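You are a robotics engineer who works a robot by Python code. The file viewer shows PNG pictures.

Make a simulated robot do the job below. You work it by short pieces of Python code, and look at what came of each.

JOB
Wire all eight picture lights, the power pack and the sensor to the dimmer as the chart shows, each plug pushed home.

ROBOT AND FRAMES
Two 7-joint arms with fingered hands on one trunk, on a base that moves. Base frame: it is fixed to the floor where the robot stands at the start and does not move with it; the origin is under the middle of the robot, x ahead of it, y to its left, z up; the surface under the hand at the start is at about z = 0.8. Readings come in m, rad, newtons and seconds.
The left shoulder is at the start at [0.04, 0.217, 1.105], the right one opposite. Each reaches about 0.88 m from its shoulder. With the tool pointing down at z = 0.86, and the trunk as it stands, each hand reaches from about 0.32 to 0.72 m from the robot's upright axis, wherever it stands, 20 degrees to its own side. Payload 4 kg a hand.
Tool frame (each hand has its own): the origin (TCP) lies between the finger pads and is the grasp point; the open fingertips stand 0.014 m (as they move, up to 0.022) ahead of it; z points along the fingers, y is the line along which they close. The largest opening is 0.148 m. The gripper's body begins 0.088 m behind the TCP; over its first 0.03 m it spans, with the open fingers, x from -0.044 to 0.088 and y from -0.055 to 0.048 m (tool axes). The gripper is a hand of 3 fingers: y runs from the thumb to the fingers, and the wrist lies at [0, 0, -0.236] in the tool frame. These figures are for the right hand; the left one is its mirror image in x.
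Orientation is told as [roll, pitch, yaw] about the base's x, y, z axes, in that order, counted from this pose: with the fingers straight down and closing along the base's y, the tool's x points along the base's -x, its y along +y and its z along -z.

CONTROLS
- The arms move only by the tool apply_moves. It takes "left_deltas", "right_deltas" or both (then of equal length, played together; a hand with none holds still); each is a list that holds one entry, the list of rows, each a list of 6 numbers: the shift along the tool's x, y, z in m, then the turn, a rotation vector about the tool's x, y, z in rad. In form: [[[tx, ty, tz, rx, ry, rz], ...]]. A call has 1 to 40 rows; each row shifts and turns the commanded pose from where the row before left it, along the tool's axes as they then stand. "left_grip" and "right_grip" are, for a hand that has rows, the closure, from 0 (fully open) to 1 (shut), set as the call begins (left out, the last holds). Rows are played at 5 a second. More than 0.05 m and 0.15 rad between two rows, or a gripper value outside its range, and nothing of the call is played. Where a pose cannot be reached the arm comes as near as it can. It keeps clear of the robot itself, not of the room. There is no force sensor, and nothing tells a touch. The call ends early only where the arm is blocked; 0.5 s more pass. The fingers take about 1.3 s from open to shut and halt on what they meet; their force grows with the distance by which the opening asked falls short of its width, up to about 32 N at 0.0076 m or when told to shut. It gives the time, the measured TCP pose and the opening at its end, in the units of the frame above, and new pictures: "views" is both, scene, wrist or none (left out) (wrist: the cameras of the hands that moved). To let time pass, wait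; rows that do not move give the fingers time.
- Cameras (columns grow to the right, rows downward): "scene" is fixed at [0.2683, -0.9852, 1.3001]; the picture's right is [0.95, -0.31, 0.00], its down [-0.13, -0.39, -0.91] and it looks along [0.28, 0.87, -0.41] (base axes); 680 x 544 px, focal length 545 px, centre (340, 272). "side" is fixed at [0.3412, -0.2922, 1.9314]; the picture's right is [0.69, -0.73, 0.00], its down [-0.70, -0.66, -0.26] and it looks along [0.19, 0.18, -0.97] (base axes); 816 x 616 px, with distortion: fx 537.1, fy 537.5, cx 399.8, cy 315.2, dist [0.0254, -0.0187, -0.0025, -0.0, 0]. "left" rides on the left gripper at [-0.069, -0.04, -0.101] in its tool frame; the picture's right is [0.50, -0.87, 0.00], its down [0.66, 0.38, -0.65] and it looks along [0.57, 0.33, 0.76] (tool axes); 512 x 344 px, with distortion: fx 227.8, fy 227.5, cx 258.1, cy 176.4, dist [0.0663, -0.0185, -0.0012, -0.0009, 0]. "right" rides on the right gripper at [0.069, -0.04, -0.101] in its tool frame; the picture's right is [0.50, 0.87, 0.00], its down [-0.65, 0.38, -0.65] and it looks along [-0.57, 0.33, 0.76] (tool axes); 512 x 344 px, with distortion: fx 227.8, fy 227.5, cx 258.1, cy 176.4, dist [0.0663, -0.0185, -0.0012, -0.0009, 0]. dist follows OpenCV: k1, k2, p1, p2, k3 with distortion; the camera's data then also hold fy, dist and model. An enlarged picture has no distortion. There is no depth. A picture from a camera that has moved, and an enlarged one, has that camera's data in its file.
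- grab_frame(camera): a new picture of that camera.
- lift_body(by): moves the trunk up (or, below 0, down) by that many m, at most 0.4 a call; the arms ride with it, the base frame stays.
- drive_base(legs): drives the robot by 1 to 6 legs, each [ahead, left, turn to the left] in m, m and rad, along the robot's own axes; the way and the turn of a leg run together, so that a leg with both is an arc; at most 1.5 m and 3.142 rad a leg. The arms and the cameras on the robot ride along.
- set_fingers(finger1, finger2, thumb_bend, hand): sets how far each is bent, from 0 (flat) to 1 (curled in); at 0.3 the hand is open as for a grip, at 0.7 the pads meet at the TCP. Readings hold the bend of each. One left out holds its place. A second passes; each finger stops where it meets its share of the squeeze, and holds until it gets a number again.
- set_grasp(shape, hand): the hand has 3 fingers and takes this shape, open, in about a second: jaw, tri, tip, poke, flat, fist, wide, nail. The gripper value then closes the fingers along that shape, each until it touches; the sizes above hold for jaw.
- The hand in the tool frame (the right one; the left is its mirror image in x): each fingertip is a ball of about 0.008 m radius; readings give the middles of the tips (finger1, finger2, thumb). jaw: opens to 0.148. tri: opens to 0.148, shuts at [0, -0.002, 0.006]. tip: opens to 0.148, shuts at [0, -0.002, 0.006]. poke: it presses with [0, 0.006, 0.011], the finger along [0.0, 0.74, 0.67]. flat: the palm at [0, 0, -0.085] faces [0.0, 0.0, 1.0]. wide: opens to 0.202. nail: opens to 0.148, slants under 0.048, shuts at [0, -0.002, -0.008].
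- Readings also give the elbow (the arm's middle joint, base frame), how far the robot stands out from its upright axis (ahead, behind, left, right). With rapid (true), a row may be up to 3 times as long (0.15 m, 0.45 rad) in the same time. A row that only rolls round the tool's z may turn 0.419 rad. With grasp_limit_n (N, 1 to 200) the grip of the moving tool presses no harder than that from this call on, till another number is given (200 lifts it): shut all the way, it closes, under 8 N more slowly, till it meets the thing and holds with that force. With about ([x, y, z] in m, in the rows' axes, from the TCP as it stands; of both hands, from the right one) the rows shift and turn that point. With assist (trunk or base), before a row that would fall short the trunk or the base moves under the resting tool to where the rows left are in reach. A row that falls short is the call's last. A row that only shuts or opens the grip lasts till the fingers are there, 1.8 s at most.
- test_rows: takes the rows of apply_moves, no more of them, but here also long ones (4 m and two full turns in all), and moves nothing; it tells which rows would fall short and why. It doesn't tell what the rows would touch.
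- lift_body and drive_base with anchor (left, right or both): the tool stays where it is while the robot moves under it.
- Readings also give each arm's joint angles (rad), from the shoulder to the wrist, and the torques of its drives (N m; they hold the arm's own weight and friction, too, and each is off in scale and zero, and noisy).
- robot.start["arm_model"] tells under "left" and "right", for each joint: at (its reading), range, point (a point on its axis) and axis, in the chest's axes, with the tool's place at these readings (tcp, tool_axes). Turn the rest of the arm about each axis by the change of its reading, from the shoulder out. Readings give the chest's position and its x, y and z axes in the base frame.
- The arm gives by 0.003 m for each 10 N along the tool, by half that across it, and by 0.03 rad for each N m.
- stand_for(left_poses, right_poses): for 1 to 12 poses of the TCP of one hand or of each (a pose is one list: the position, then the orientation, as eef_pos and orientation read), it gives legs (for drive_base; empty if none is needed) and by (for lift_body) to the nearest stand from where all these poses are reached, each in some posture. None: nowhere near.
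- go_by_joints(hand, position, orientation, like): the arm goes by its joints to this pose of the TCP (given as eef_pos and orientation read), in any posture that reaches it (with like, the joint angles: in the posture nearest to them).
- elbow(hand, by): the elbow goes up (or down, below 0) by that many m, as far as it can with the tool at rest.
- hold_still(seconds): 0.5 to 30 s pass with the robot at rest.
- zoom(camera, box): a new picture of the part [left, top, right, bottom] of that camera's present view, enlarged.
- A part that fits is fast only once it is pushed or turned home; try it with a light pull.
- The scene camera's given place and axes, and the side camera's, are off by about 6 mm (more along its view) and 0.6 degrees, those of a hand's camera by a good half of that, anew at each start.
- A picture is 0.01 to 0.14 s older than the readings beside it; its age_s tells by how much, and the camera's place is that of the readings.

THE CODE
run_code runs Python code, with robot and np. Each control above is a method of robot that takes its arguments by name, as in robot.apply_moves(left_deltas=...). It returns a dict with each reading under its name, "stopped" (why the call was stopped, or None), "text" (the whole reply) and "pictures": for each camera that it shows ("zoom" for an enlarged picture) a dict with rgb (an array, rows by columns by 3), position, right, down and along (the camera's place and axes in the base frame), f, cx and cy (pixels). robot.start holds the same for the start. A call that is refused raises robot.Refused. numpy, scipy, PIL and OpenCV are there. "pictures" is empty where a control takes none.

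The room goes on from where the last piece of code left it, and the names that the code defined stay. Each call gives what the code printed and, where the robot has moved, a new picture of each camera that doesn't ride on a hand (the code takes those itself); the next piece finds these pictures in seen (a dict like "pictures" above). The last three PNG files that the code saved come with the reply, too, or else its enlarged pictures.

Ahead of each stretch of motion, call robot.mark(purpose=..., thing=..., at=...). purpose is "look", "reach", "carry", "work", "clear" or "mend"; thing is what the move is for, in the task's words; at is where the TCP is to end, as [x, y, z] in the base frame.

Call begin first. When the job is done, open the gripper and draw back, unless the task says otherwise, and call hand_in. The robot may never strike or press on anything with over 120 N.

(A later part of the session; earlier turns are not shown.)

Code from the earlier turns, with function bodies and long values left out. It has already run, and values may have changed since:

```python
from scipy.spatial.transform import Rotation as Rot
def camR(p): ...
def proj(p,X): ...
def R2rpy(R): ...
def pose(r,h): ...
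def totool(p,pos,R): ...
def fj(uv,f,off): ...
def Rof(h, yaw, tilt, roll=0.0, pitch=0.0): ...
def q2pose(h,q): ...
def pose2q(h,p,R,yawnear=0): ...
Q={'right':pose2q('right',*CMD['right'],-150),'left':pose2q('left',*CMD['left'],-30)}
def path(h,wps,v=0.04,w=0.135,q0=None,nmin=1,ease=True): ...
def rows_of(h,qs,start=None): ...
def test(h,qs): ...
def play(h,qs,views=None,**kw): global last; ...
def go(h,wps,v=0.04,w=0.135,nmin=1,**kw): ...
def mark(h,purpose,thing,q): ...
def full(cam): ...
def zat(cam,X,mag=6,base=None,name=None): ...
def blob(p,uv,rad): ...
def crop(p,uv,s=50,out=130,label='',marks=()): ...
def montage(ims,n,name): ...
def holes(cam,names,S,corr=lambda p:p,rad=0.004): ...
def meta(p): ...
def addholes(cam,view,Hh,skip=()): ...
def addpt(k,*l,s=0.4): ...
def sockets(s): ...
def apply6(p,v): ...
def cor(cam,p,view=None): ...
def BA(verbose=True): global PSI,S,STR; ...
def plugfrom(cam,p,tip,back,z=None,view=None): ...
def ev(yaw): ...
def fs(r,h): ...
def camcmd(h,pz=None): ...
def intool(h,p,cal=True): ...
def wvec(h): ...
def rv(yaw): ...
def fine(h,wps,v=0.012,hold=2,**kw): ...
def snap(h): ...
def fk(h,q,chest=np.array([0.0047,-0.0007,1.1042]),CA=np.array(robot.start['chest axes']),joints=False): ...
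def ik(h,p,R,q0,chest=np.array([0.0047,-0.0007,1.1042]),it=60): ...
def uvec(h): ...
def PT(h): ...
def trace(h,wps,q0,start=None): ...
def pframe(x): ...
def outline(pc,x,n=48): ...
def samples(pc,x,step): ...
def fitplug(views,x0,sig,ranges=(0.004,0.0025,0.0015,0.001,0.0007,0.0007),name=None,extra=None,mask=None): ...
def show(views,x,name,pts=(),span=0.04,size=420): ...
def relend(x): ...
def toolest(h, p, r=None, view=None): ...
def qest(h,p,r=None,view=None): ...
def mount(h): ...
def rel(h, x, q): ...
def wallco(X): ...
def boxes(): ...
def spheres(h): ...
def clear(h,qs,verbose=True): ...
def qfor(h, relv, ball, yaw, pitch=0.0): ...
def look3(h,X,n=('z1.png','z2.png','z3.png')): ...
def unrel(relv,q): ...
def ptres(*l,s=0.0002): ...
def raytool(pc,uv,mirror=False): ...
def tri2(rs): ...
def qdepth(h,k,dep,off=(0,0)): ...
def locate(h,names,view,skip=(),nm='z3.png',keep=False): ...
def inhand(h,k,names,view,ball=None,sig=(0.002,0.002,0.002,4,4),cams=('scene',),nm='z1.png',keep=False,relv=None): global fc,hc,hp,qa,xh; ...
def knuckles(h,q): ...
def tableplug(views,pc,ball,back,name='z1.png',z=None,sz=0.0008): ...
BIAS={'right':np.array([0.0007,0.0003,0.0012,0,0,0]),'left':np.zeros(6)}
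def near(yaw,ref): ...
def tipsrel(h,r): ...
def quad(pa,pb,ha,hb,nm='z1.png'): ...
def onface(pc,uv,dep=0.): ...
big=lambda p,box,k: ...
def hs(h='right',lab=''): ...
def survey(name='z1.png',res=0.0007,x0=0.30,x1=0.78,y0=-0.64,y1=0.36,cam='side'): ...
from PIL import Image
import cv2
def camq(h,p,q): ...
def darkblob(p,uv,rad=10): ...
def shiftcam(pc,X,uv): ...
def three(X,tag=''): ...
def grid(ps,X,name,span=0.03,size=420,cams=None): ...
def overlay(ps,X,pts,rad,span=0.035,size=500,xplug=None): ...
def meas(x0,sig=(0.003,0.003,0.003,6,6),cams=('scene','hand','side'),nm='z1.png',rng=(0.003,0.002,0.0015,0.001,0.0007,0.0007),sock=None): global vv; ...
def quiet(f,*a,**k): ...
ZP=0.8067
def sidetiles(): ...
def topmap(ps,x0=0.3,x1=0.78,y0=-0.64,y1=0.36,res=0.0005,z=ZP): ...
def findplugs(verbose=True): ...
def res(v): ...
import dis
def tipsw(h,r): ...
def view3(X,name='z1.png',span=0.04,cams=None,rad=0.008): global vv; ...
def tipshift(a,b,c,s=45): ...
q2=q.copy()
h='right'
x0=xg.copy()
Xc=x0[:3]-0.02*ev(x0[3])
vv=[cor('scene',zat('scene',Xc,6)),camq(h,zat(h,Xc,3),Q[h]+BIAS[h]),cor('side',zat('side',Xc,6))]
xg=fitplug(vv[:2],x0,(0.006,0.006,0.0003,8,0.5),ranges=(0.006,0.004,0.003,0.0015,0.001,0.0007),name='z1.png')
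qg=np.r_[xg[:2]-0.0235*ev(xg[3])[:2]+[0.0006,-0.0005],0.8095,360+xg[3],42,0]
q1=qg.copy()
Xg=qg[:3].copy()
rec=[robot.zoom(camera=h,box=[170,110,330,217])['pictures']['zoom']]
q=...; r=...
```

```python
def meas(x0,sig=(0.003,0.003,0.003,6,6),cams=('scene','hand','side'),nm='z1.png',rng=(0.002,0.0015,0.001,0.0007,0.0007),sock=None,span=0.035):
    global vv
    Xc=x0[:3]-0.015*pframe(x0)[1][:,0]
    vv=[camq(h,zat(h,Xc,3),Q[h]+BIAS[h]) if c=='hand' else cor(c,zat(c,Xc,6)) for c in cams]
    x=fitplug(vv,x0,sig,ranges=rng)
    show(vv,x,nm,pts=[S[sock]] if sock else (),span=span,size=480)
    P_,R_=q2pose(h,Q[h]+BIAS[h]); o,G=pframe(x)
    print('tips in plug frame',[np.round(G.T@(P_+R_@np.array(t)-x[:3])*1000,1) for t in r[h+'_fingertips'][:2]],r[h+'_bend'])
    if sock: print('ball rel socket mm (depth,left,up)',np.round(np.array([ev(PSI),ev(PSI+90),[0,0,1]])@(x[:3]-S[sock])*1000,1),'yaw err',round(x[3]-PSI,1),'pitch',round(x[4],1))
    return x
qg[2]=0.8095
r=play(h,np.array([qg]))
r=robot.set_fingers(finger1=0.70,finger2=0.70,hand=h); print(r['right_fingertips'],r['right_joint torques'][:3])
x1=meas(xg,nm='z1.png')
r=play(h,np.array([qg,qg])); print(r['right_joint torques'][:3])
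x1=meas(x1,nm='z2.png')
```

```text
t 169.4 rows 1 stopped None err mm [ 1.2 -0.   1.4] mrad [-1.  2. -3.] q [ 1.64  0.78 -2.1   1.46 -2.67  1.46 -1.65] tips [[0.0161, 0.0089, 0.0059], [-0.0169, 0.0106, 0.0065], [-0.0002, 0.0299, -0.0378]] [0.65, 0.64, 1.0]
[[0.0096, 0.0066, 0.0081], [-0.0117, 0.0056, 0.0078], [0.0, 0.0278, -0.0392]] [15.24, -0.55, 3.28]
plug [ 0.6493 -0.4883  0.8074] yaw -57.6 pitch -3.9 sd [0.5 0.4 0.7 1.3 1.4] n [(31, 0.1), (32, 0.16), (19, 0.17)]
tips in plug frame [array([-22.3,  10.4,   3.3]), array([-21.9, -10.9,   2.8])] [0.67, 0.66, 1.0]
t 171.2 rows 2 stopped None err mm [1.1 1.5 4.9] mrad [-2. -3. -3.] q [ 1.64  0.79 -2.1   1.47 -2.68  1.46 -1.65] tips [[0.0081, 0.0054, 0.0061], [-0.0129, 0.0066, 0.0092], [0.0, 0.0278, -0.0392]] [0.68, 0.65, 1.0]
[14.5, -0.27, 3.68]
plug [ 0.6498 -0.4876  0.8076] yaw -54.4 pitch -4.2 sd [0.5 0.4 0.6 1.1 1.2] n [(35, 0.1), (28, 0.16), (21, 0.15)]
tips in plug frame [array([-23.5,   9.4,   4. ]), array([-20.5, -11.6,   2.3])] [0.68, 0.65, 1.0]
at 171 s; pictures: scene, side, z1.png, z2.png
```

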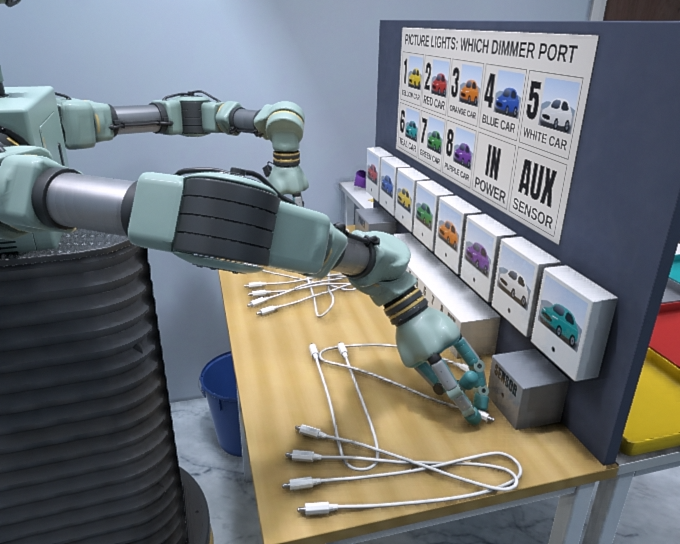

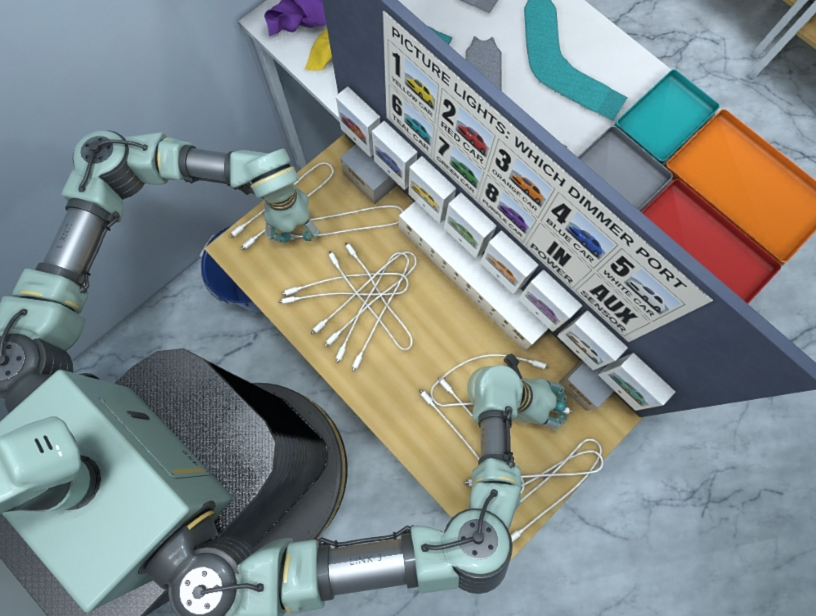

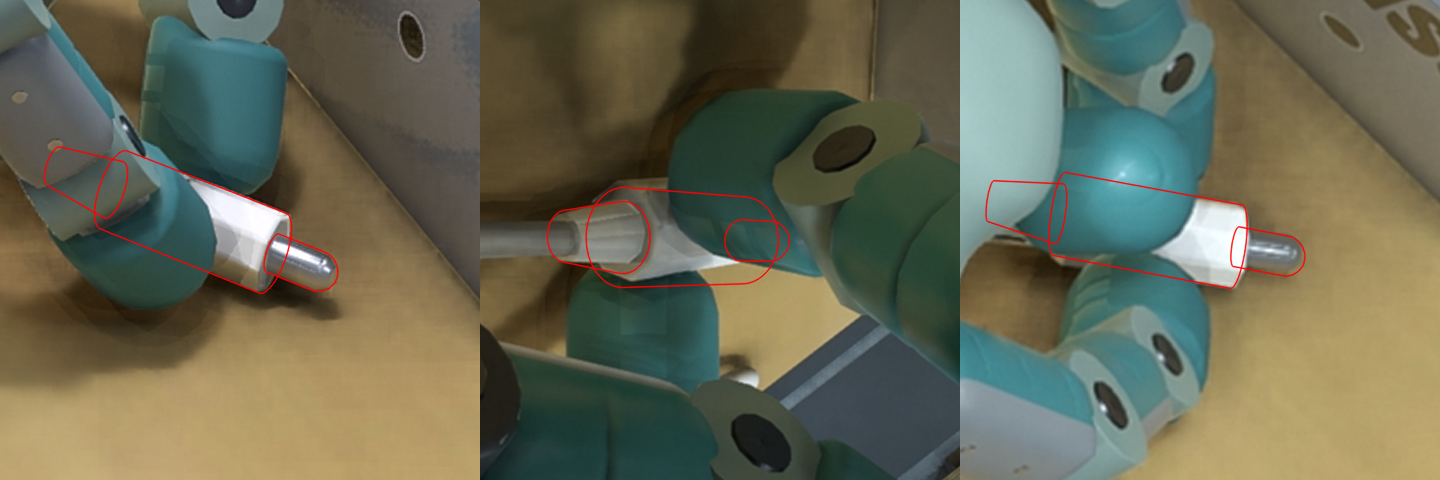

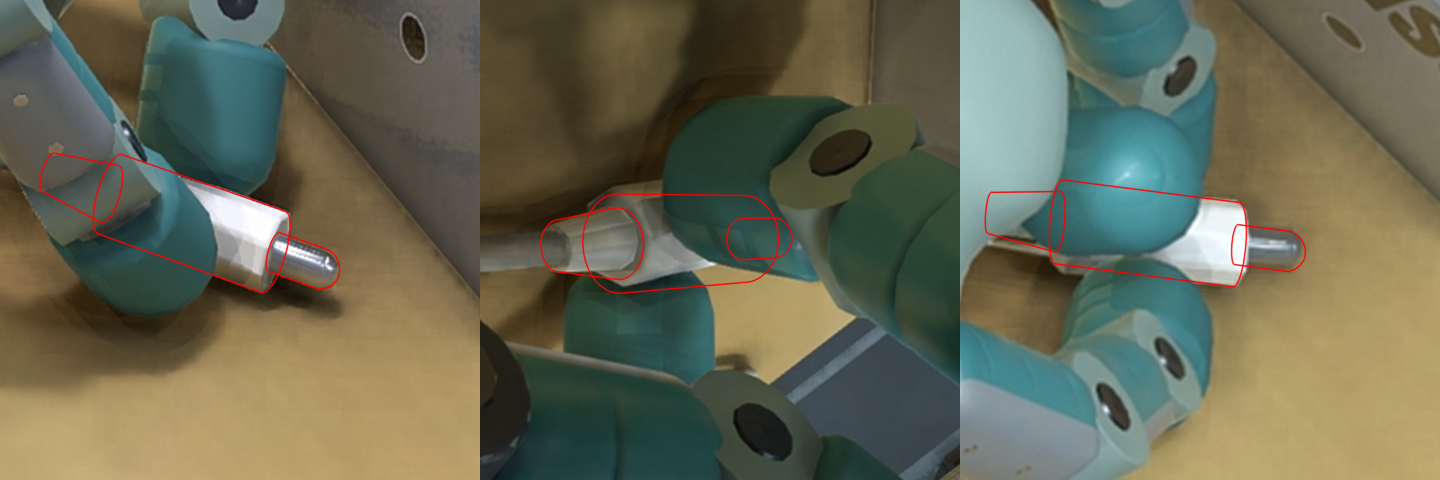

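```python
def meas(x0,sig=(0.003,0.003,0.003,6,6),cams=('scene','hand','side'),nm='z1.png',rng=(0.002,0.0015,0.001,0.0007,0.0007),sock=None,span=0.035,qa=None):
    global vv
    qa=Q[h]+BIAS[h] if qa is None else qa
    Xc=x0[:3]-0.015*pframe(x0)[1][:,0]
    vv=[camq(h,zat(h,Xc,3),qa) if c=='hand' else cor(c,zat(c,Xc,6)) for c in cams]
    x=fitplug(vv,x0,sig,ranges=rng)
    show(vv,x,nm,pts=[S[sock]] if sock else (),span=span,size=480)
    P_,R_=q2pose(h,qa); o,G=pframe(x)
    print('tips in plug frame',[np.round(G.T@(P_+R_@np.array(t)-x[:3])*1000,1) for t in r[h+'_fingertips'][:2]],r[h+'_bend'])
    if sock: print('ball rel socket mm (depth,left,up)',np.round(np.array([ev(PSI),ev(PSI+90),[0,0,1]])@(x[:3]-S[sock])*1000,1),'yaw err',round(x[3]-PSI,1),'pitch',round(x[4],1))
    return x
q=qg.copy(); q[2]=0.804
r=play(h,np.array([q,q])); print(r['right_joint torques'][:3])
a=zat('scene',Xg,6,name='z2.png')
q=qg.copy(); q[2]=0.822
r=play(h,np.array([qg+[0,0,0.002,0,0,0],qg+[0,0,0.007,0,0,0],q])); print(r['right_joint torques'][:3])
x0=xg.copy(); x0[2]+=0.009
x2=meas(x0,nm='z1.png',rng=(0.004,0.003,0.002,0.001,0.0007,0.0007))
```

```text
t 172.2 rows 2 stopped None err mm [1.  1.2 7.8] mrad [-7. -2. -2.] q [ 1.64  0.78 -2.1   1.46 -2.68  1.46 -1.65] tips [[0.0092, 0.0065, 0.0076], [-0.0131, 0.0066, 0.0083], [0.0005, 0.0282, -0.0402]] [0.68, 0.65, 1.0]
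[12.27, 0.0, 1.65]
t 173.4 rows 3 stopped None err mm [0.7 0.4 2.3] mrad [-2. -0. -2.] q [ 1.67  0.79 -2.11  1.48 -2.66  1.48 -1.67] tips [[0.0075, 0.005, 0.006], [-0.0095, 0.0058, 0.0089], [0.0005, 0.0274, -0.0416]] [0.7, 0.67, 1.0]
[18.09, 0.4, 3.8]
plug [ 0.6503 -0.4851  0.8131] yaw -53.1 pitch -3.6 sd [0.8 0.6 0.8 1.6 1.5] n [(29, 0.26), (45, 0.21), (6, 0.43)]
tips in plug frame [array([-21.6,   7.4,  10.4]), array([-19.4,  -9.6,   8.6])] [0.7, 0.67, 1.0]
at 173 s; pictures: scene, side, z2.png, z1.png
```

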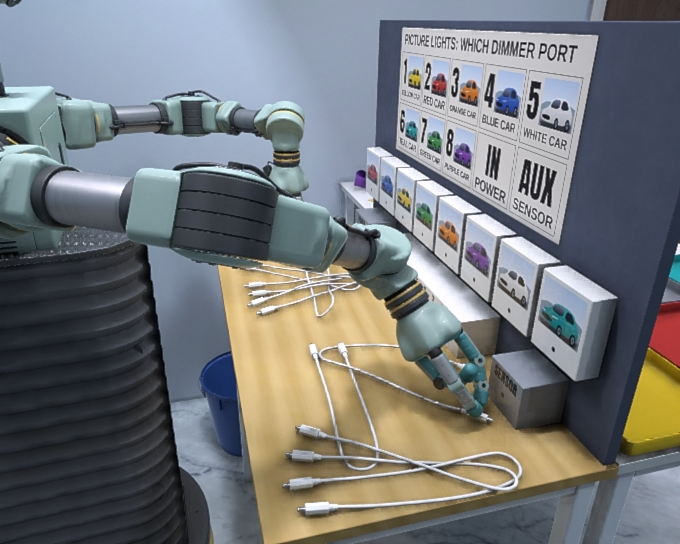

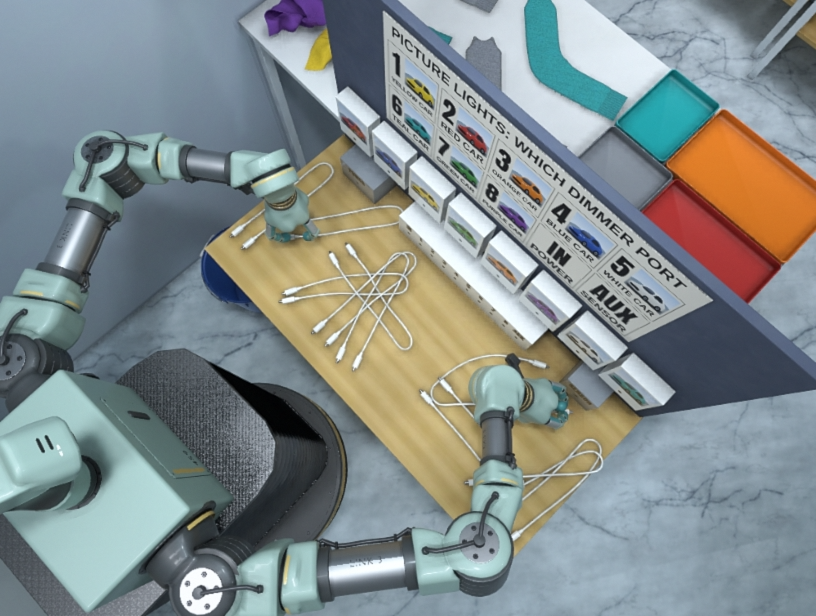

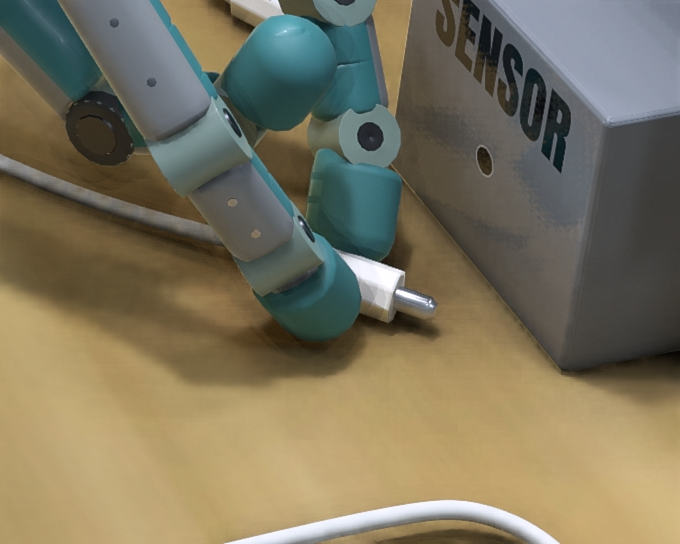

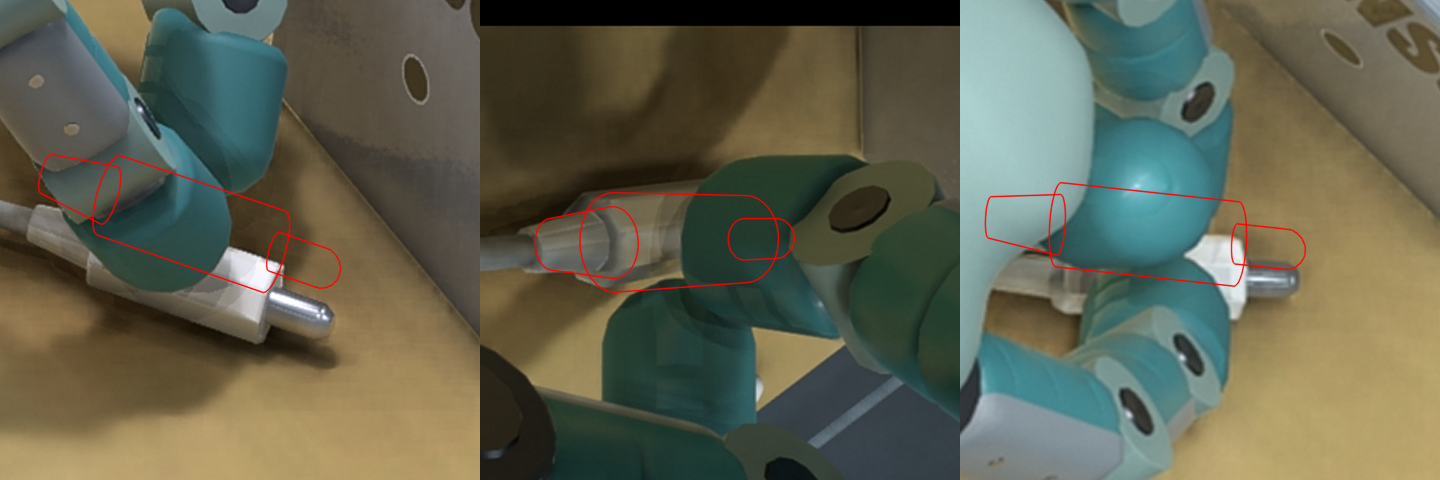

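```python
from scipy.interpolate import PchipInterpolator
_q2pose6=q2pose
def q2pose(h,q):
    q=np.asarray(q,float); R=Rof(h,*q[3:6])
    if len(q)>6: R=R@Rot.from_euler('z',q[6],degrees=True).as_matrix()
    return q[:3]-R@PT(h),R
def q7(q): 
    q=np.asarray(q,float); return q if len(q)==7 else np.r_[q,0]
for k in Q: Q[k]=q7(Q[k]); BIAS[k]=q7(BIAS[k])
def path(h,wps,v=0.04,w=0.135,q0=None,nmin=1,ease=True,wz=None):
    W=np.array([q7(Q[h] if q0 is None else q0)]+[q7(x) for x in wps])
    d=[max(np.linalg.norm(b[:3]-a[:3])/v,np.radians(np.linalg.norm(b[3:]-a[3:]))/w,1e-3) for a,b in zip(W[:-1],W[1:])]
    t=np.r_[0,np.cumsum(d)]; f=PchipInterpolator(t,W) if len(W)>2 else (lambda s: W[0]+np.outer(s/t[-1],W[1]-W[0]))
    ss=np.linspace(0,t[-1],300); Qs=f(ss); Ps=[q2pose(h,x) for x in Qs]
    c=np.r_[0,np.cumsum([max(np.linalg.norm(b[0]-a[0])/v,Rot.from_matrix(a[1].T@b[1]).magnitude()/w,1e-9) for a,b in zip(Ps[:-1],Ps[1:])])]
    n=max(nmin,int(np.ceil(c[-1]-0.04)))
    wt=np.ones(n)
    if ease and c[-1]>2.5:
        n=max(nmin,int(np.ceil(c[-1]+0.8))); wt=np.ones(n); wt[0]=0.6; wt[-1]=0.6
    u=np.cumsum(wt)/wt.sum()*c[-1]
    out=f(np.interp(u,c,ss)); out[-1]=W[-1]; return out
def fine(h,wps,v=0.012,hold=2,**kw):
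    qs=path(h,wps,v=v); return play(h,np.vstack([qs]+[qs[-1:]]*hold),**kw)
def go(h,wps,v=0.04,w=0.135,nmin=1,**kw): return play(h,path(h,wps,v,w,nmin=nmin),**kw)
dis.dis(rows_of); 
print(np.round(Rof('right',0,42),2)); print(np.round(Rof('right',0,42,20),2)); print(np.round(Rof('left',0,42),2))
print([ (j['range']) for j in robot.start['arm_model']['right']['joints']] if 'joints' in robot.start['arm_model']['right'] else robot.start['arm_model']['right'])
```

```text
38           RESUME                   0

  39           LOAD_FAST                2 (start)
               POP_JUMP_IF_NOT_NONE     9 (to L1)
               LOAD_GLOBAL              0 (CMD)
               LOAD_FAST                0 (h)
               BINARY_SUBSCR
               JUMP_FORWARD             1 (to L2)
       L1:     LOAD_FAST                2 (start)
       L2:     UNPACK_SEQUENCE          2
               STORE_FAST_STORE_FAST   52 (p, R)
               BUILD_LIST               0
               STORE_FAST               5 (rows)

  40           LOAD_FAST                1 (qs)
               GET_ITER
       L3:     FOR_ITER               141 (to L8)
               STORE_FAST               6 (q)

  41           LOAD_GLOBAL              3 (q2pose + NULL)
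               LOAD_FAST_LOAD_FAST      6 (h, q)
               CALL                     2
               UNPACK_SEQUENCE          2
               STORE_FAST_STORE_FAST  120 (p2, R2)
               LOAD_FAST                5 (rows)
               LOAD_ATTR                5 (append + NULL|self)
               LOAD_GLOBAL              6 (np)
               LOAD_ATTR                8 (r_)
               LOAD_FAST                4 (R)
               LOAD_ATTR               10 (T)
               LOAD_FAST_LOAD_FAST    115 (p2, p)
               BINARY_OP               10 (-)
               BINARY_OP                4 (@)
               LOAD_GLOBAL             12 (Rot)
               LOAD_ATTR               15 (from_matrix + NULL|self)
               LOAD_FAST                4 (R)
               LOAD_ATTR               10 (T)
               LOAD_FAST                8 (R2)
               BINARY_OP                4 (@)
               CALL                     1
               LOAD_ATTR               17 (as_rotvec + NULL|self)
               CALL                     0
               BUILD_TUPLE              2
               BINARY_SUBSCR
               GET_ITER
               LOAD_FAST_AND_CLEAR      9 (x)
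               SWAP                     2
       L4:     BUILD_LIST               0
               SWAP                     2
               GET_ITER
       L5:     FOR_ITER                14 (to L6)
               STORE_FAST               9 (x)
               LOAD_GLOBAL             19 (float + NULL)
               LOAD_FAST                9 (x)
               CALL                     1
               LIST_APPEND              2
               JUMP_BACKWARD           16 (to L5)
       L6:     END_FOR
               POP_TOP
       L7:     SWAP                     2
               STORE_FAST               9 (x)
               CALL                     1
               POP_TOP
               LOAD_FAST_LOAD_FAST    120 (p2, R2)
               STORE_FAST_STORE_FAST   67 (R, p)
               JUMP_BACKWARD          143 (to L3)

  40   L8:     END_FOR
               POP_TOP

  42           LOAD_FAST                5 (rows)
               RETURN_VALUE

  --   L9:     SWAP                     2
               POP_TOP

  41           SWAP                     2
               STORE_FAST               9 (x)
               RERAISE                  0
ExceptionTable:
  L4 to L7 -> L9 [5]
[[ 0.    0.74  0.67]
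 [ 1.    0.    0.  ]
 [ 0.    0.67 -0.74]]
[[ 0.    0.74  0.67]
 [ 0.94 -0.23  0.25]
 [ 0.34  0.63 -0.7 ]]
[[ 0.    0.74  0.67]
 [ 1.    0.    0.  ]
 [ 0.    0.67 -0.74]]
{'at': [1.90154, 0.91001, -1.27322, 2.0642, -2.11185, 2.53247, 1.83591], 'range': [[-1.15192, 2.96706], [-0.40143, 2.56563], [-2.56563, 2.56563], [0.03491, 2.51327], [-2.86234, 2.86234], [-2.86234, 2.86234], [-3.00197, 3.00197]], 'point': [[0.0353, -0.1454, 0.0011], [0.0353, -0.2156, 0.0012], [0.0988, -0.3021, 0.0233], [0.2655, -0.4862, 0.0909], [0.3135, -0.4196, 0.1362], [0.3642, -0.2513, 0.2054], [0.3646, -0.2513, 0.1504]], 'axis': [[0.0, -1.0, 0.0009], [0.3287, -0.0008, -0.9444], [0.5796, -0.7894, 0.2024], [-0.533, -0.1792, 0.8269], [0.2685, 0.891, 0.3662], [-0.2235, 0.8352, -0.5024], [0.0074, -0.0007, -1.0]], 'slides': [False, False, False, False, False, False, False], 'tcp': [0.366, -0.2515, -0.0303], 'tool_axes': [[-1.0, -0.0003, -0.0074], [-0.0003, 1.0, -0.0007], [0.0074, -0.0007, -1.0]]}
at 173 s; pictures: none, as the robot has not moved
```

```python
h='right'
x0=xg.copy()
xg=fitplug([cor('scene',zat('scene',Xg,6))],x0,(0.003,0.003,0.0002,5,0.3),ranges=(0.003,0.002,0.001,0.0007),name='z1.png')
qg=np.r_[xg[:2]-0.0265*ev(xg[3])[:2]+[0.0,-0.0005],0.8105,360+xg[3],40,0,180]
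wa=Q[h].copy(); wa[2]=0.85; wa[:2]-=0.015*ev(xg[3])[:2]; wa[6]=25
wb=qg.copy(); wb[2]=0.85; wb[:2]-=0.015*ev(xg[3])[:2]; wb[6]=160
wc=qg.copy(); wc[2]=0.828
qs=path(h,[wa,wb,wc],v=0.03,w=0.14); print(len(qs))
t=robot.test_rows(right_deltas=[rows_of(h,qs)]); print(t['text'][:400])
def hand_spheres(h,b=0.66,thumb=1.0):
    m=mount(h); sp=[('cam',m['position']-0.015*m['along'],0.023),('palm',np.array([0,0,-0.11]),0.05),('neck',np.array([0,0,-0.17]),0.045),('wrist',np.array([0,0,-0.236]),0.062)]
    dr=(0.66-b)*0.175
    for s in (1,-1):
        u=np.array([s*0.866,0.5,0]); pts=[u*(0.0155+dr)+[0,0,0.005],u*(0.034+dr*0.8)+[0,0,-0.013],u*(0.062+dr*0.5)+[0,0,-0.043],u*0.042+[0,0,-0.095]]
        for i,(a,c) in enumerate(zip(pts[:-1],pts[1:])):
            for t in (0.5,1.0) if i==0 else (0.33,0.67,1.0): sp.append(('f%d%d'%(1 if s>0 else 2,i),a+(c-a)*t,0.011))
    sp+=[('thumb',np.array([0,0.028,-0.039]),0.011),('thumbk',np.array([0,-0.025,-0.04]),0.013)]
    return sp
BX=boxes(); print(BX)
def clear(h,qs,verbose=True,n=4,b=0.65):
    best={}
    for q in qs:
        p,R=q2pose(h,q)
        for k,c,rad in hand_spheres(h,b):
            w=np.array(wallco(p+R@c))
            for nm,B in BX.items():
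                lo=np.array(B[0::2]); hi=np.array(B[1::2]); d=np.linalg.norm(np.maximum(np.maximum(lo-w,w-hi),0))-rad
                if d<best.get((k,nm),9): best[(k,nm)]=d
    o=sorted(best.items(),key=lambda t:t[1])
    if verbose: print('clear',[(k[0],k[1],int(round(d*1000))) for k,d in o[:n]])
    return o[0][1]
clear(h,qs); clear(h,[qg])
```

```text
plug [ 0.6484 -0.4884  0.8065] yaw -49.5 pitch -0.4 sd [0.5 0.5 0.2 1.3 0.3] n [(73, 0.02)]
23
every row is in reach
right fingertips at the last pose, as now bent (base frame): [[0.627, -0.474, 0.831], [0.641, -0.464, 0.828], [0.601, -0.433, 0.853]]
{'dimmer': (0, 0.07, -0.358, 0.034, 0.7, 0.868), 'power': (0, 0.07, 0.112, 0.224, 0.7, 0.868), 'sensor': (0, 0.07, -0.534, -0.452, 0.7, 0.868), 'lights': (0.036, 0.07, -0.578, 0.254, 0.903, 1.014), 'wall': (0.067, 0.12, -0.62, 0.32, 0.7, 1.35), 'table': (-0.36, 0.1, -0.63, 0.31, 0.7, 0.7995)}
clear [('f11', 'sensor', 0), ('f10', 'sensor', 7), ('f10', 'table', 21), ('f20', 'table', 21)]
clear [('f10', 'table', 4), ('f20', 'table', 4), ('f11', 'table', 12), ('f21', 'table', 12)]
at 173 s; pictures: scene, side, z1.png
```

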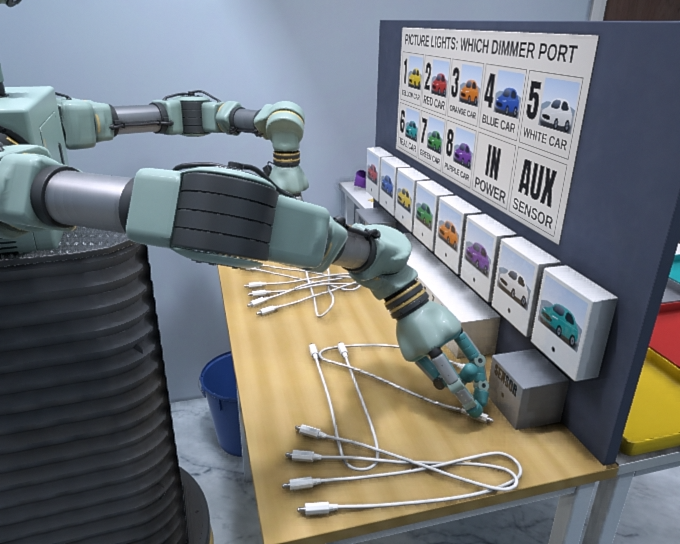

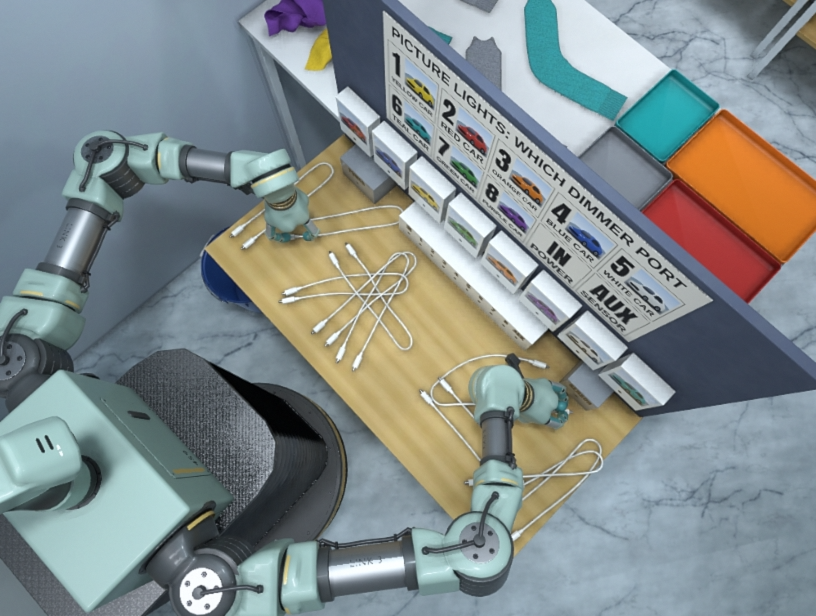

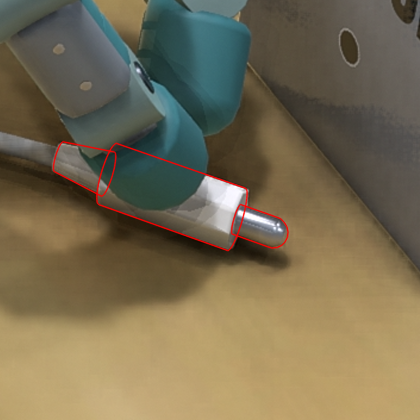

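```python
wa[:2]-=0.008*ev(PSI)[:2]; wa[6]=15
qs=path(h,[wa,wb,wc],v=0.03,w=0.14)
mark(h,'mend','plug of the sensor cable',qg)
r=play(h,qs)
r=robot.set_fingers(finger1=0.648,finger2=0.648,hand=h); print(r['right_fingertips'],r['right_joint torques'])
x1=meas(xg,sig=(0.003,0.003,0.0003,5,0.5),nm='z1.png',span=0.045)
```

```text
t 178.6 rows 23 stopped None err mm [0.8 0.4 0.7] mrad [ 3. -0. -2.] q [ 1.52  0.89 -1.79  1.49 -2.76  1.56  1.21] tips [[0.0071, 0.0039, 0.0059], [-0.0095, 0.0058, 0.0089], [0.0009, 0.0269, -0.0423]] [0.7, 0.67, 1.0]
[[0.0164, 0.0097, 0.0062], [-0.0161, 0.009, 0.0061], [0.0004, 0.0284, -0.0418]] [17.31, 0.8, 5.39, -0.61, -0.4, -0.25, 0.06]
plug [ 0.649  -0.4891  0.8066] yaw -48.7 pitch -0.3 sd [0.4 0.3 0.2 0.8 0.5] n [(63, 0.02), (74, 0.1), (21, 0.18)]
tips in plug frame [array([-28.7, -15.3,  21.4]), array([-27.8,  17.2,  21.9])] [0.64, 0.64, 1.0]
at 180 s; pictures: scene, side, z1.png
```

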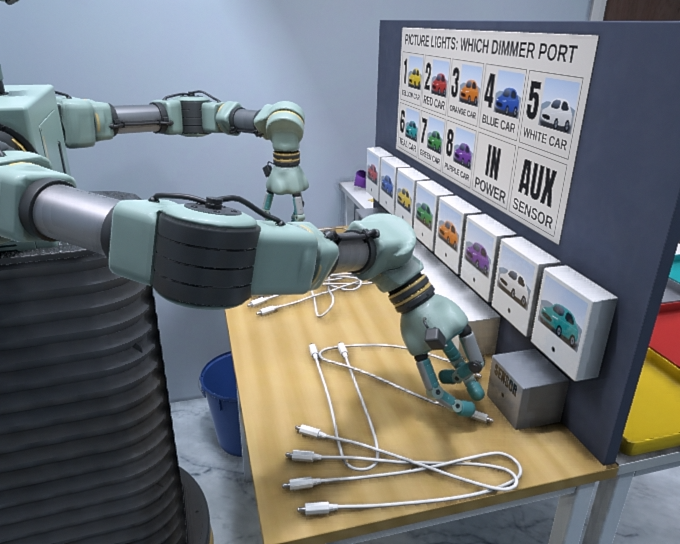

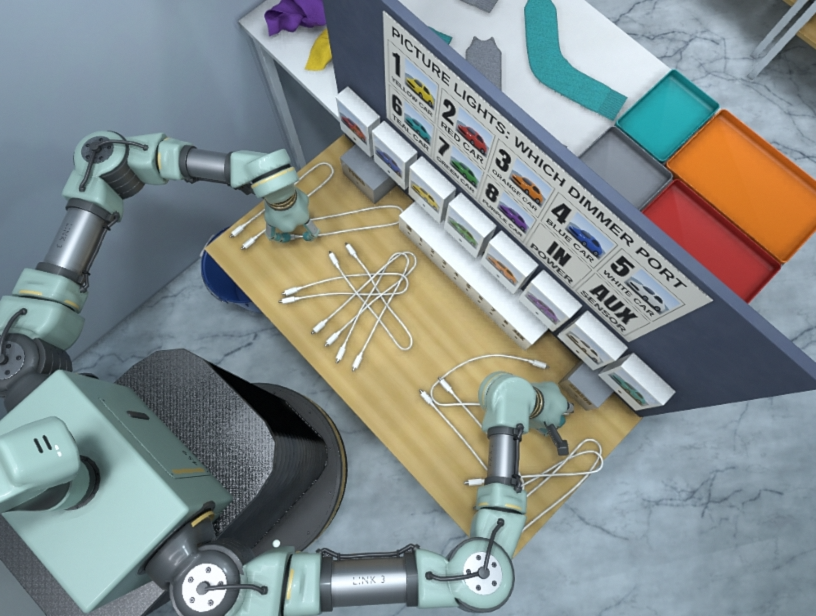

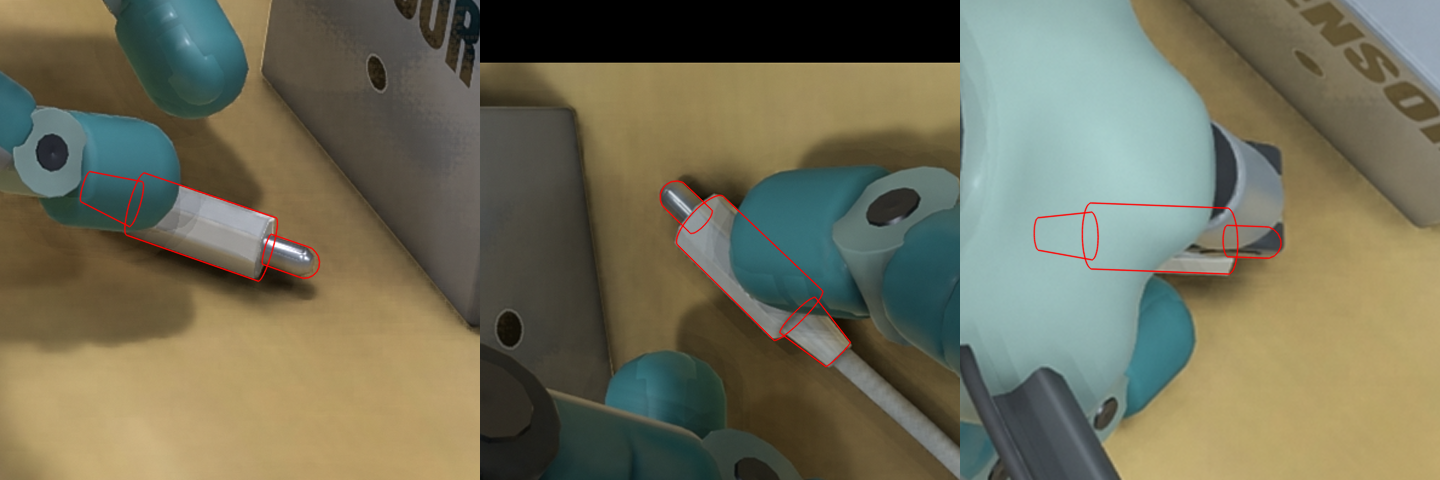

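```python
xg=x1.copy()
qg[:2]+=(-0.001*ev(xg[3]+90)+0.001*ev(xg[3]))[:2]; qg[3]=360+xg[3]
rec=[]
for z in (0.812,0.810,0.808):
    q=qg.copy(); q[2]=z
    r=fine(h,[q],v=0.012,hold=1)
    p=robot.zoom(camera=h,box=[170,110,330,217])['pictures']['zoom']; rec.append(p)
    x=quiet(fitplug,[camq(h,p,q+BIAS[h])],xg,(0.003,0.003,0.003,0.3,0.3),ranges=(0.002,0.001,0.0007))
    print(z,r['right_joint torques'][:3],np.round(proj(camq(h,p,q+BIAS[h]),x[:3]),1))
Image.fromarray(np.hstack([p['rgb'] for p in rec])).save('z1.png')
a=zat('scene',qg[:3],6,name='z2.png')
```

```text
t 181.1 rows 3 stopped None err mm [ 0.  -0.   0.9] mrad [ 4.  1. -3.] q [ 1.49  0.89 -1.78  1.48 -2.77  1.52  1.23] tips [[0.0164, 0.0097, 0.0062], [-0.0161, 0.009, 0.0061], [0.0, 0.029, -0.0388]] [0.64, 0.64, 1.0]
0.812 [16.71, 1.7, 5.64] [249.3  58.5]
t 181.8 rows 2 stopped None err mm [ 0.  -0.2  1.8] mrad [ 2.  3. -2.] q [ 1.48  0.89 -1.78  1.48 -2.77  1.52  1.23] tips [[0.0164, 0.0097, 0.0062], [-0.0161, 0.009, 0.0061], [0.0, 0.029, -0.0388]] [0.64, 0.64, 1.0]
0.81 [16.62, 1.06, 4.96] [244.7  60.7]
t 182.7 rows 2 stopped None err mm [ 0.9 -0.2  2.5] mrad [ 4.  2. -5.] q [ 1.48  0.89 -1.78  1.48 -2.78  1.51  1.23] tips [[0.016, 0.0094, 0.0062], [-0.0161, 0.009, 0.0061], [0.0, 0.029, -0.0388]] [0.64, 0.64, 1.0]
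0.808 [16.74, 0.9, 4.25] [240.   61.5]
at 183 s; pictures: scene, side, z1.png, z2.png
```

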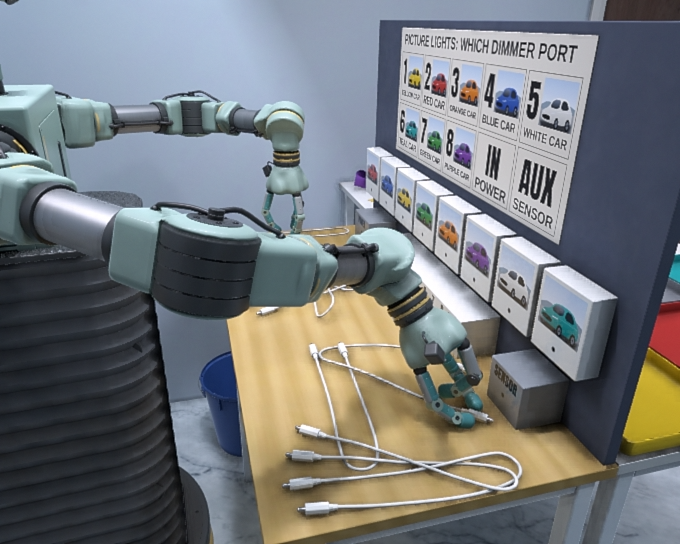

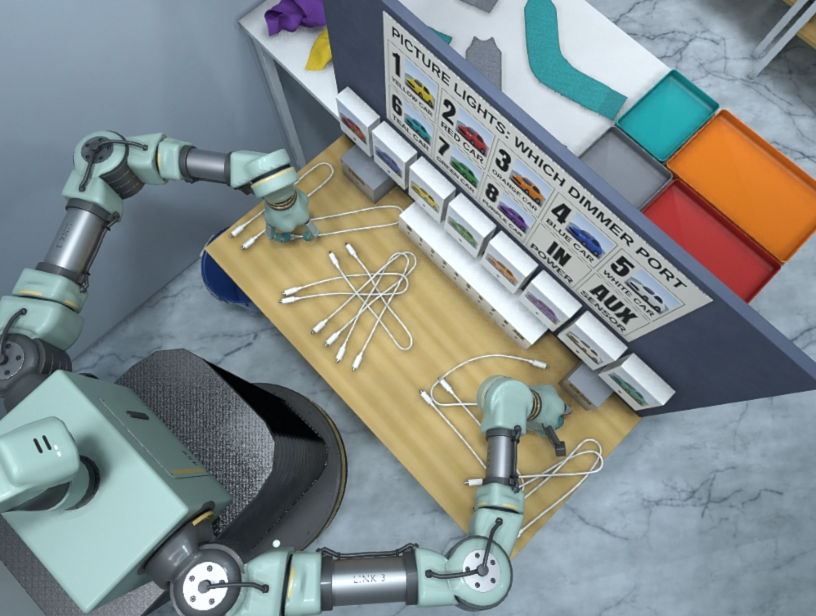

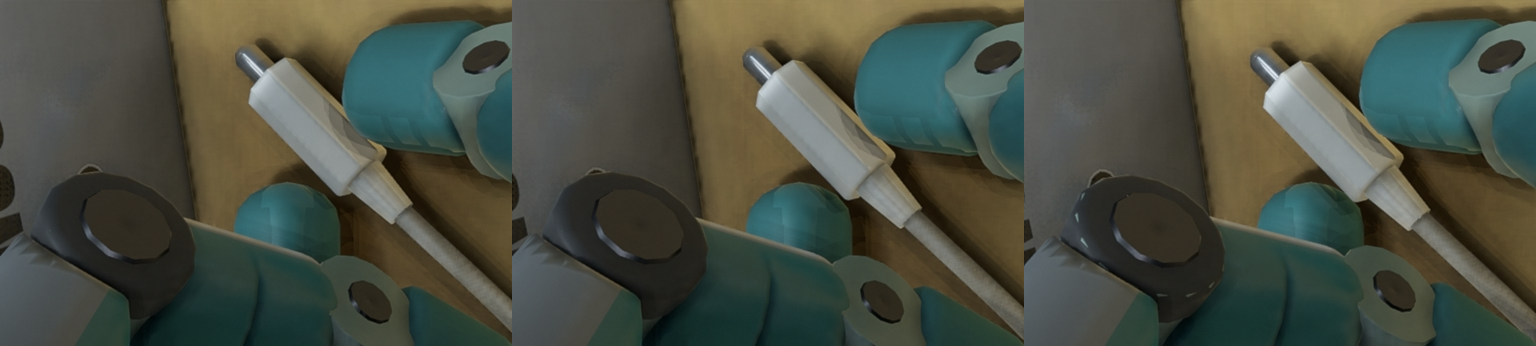

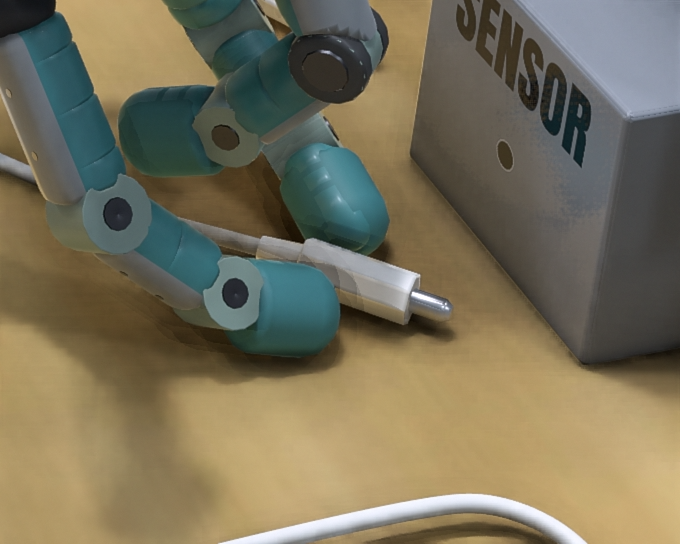

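```python
for z in (0.806,):
    q=qg.copy(); q[2]=z
    r=fine(h,[q],v=0.012,hold=1)
    p=robot.zoom(camera=h,box=[170,110,330,217])['pictures']['zoom']; rec.append(p)
    x=quiet(fitplug,[camq(h,p,q+BIAS[h])],xg,(0.003,0.003,0.003,0.3,0.3),ranges=(0.002,0.001,0.0007))
    print(z,r['right_joint torques'][:3],np.round(proj(camq(h,p,q+BIAS[h]),x[:3]),1))
Image.fromarray(np.hstack([p['rgb'] for p in rec[-2:]])).save('z1.png')
a=zat('scene',qg[:3],6,name='z2.png')
```

```text
t 183.7 rows 2 stopped None err mm [ 1.4 -0.1  4.7] mrad [ 2. -0. -2.] q [ 1.48  0.89 -1.78  1.47 -2.78  1.51  1.23] tips [[0.0165, 0.0101, 0.0063], [-0.0165, 0.0084, 0.0058], [0.0, 0.029, -0.0388]] [0.64, 0.64, 1.0]
0.806 [14.34, 1.74, 3.97] [242.3  60.4]
at 184 s; pictures: scene, side, z1.png, z2.png
```

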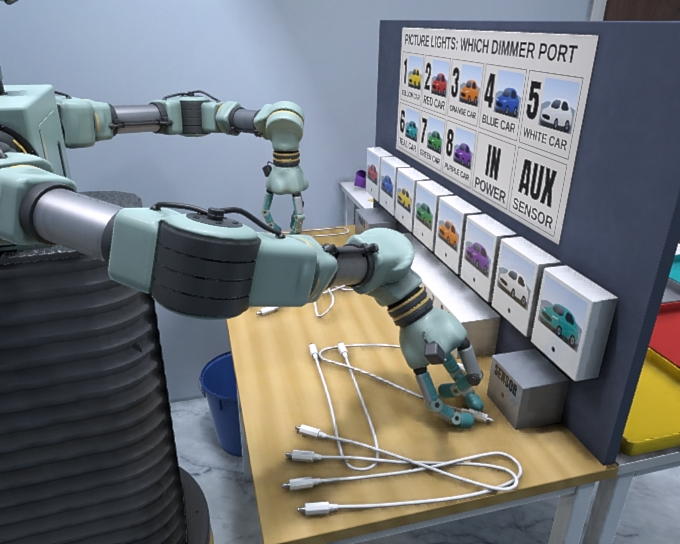

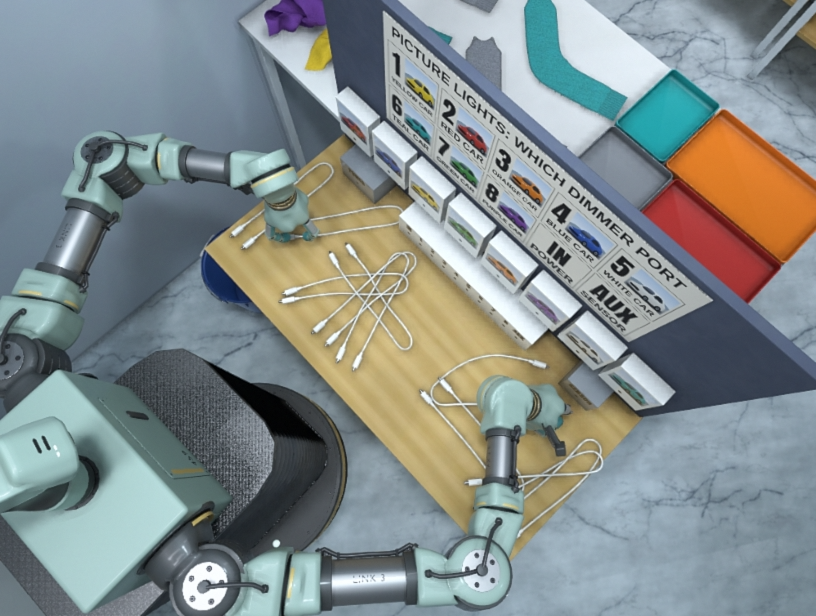

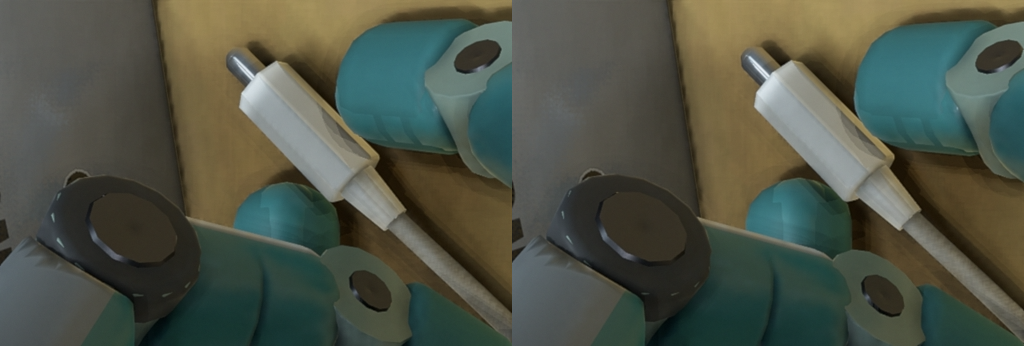

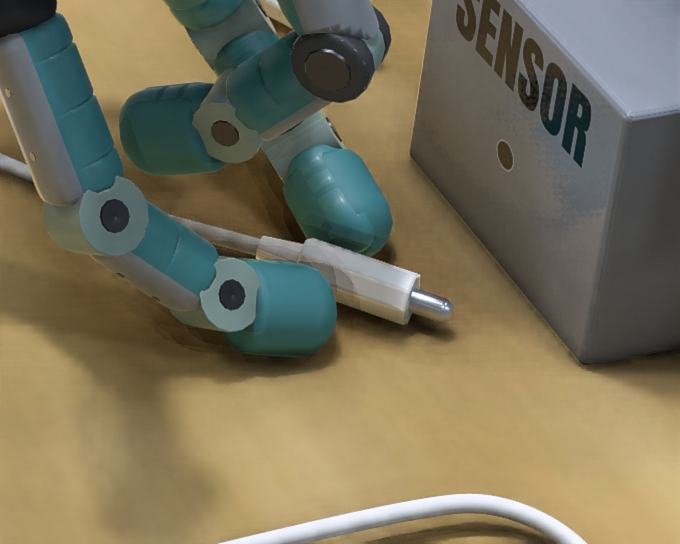

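```python
qg[2]=0.8078
r=play(h,np.array([qg]),grasp_limit_n=10)
r=robot.set_fingers(finger1=0.70,finger2=0.70,hand=h); print(r['right_fingertips'],r['right_joint torques'][:3])
x1=meas(xg,cams=('scene','hand'),nm='z1.png')
q=qg.copy(); q[2]+=0.010
mark(h,'carry','plug of the sensor cable',q)
r=play(h,np.array([qg+[0,0,0.004,0,0,0,0],q])); print(r['right_joint torques'][:3])
x0=x1.copy(); x0[2]+=0.009
x2=meas(x0,cams=('scene','hand'),nm='z2.png',rng=(0.004,0.003,0.002,0.001,0.0007,0.0007))
```

```text
t 184.5 rows 1 stopped None err mm [ 1.  -0.1  2.7] mrad [ 2. -1. -3.] q [ 1.48  0.89 -1.78  1.48 -2.78  1.51  1.23] tips [[0.0202, 0.0092, 0.0063], [-0.0171, 0.0096, 0.0049], [0.0, 0.029, -0.0388]] [0.63, 0.64, 1.0]
[[0.0157, 0.0091, 0.0055], [-0.0148, 0.0083, 0.0067], [0.0, 0.029, -0.0388]] [16.21, 0.62, 4.43]
plug [ 0.6494 -0.4895  0.8066] yaw -48.6 pitch -0.1 sd [0.6 0.5 0.9 1.8 2.2] n [(52, 0.02), (82, 0.13)]
tips in plug frame [array([-28.2, -15.6,   2. ]), array([-26.7,  14.9,   1.6])] [0.65, 0.65, 1.0]
t 186.3 rows 2 stopped None err mm [ 0.9 -0.   2.3] mrad [4. 1. 1.] q [ 1.5   0.9  -1.78  1.49 -2.77  1.53  1.21] tips [[0.0139, 0.0113, 0.0058], [-0.0148, 0.0083, 0.0067], [0.0, 0.029, -0.0388]] [0.65, 0.65, 1.0]
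[17.6, 1.59, 5.62]
plug [ 0.6464 -0.4907  0.8131] yaw -48.1 pitch -1.0 sd [0.7 0.6 1.2 2.3 3.9] n [(24, 0.01), (70, 0.1)]
tips in plug frame [array([-28.6, -10.5,   4.3]), array([-25.4,  18.2,   5.5])] [0.65, 0.65, 1.0]
at 186 s; pictures: scene, side, z1.png, z2.png
```

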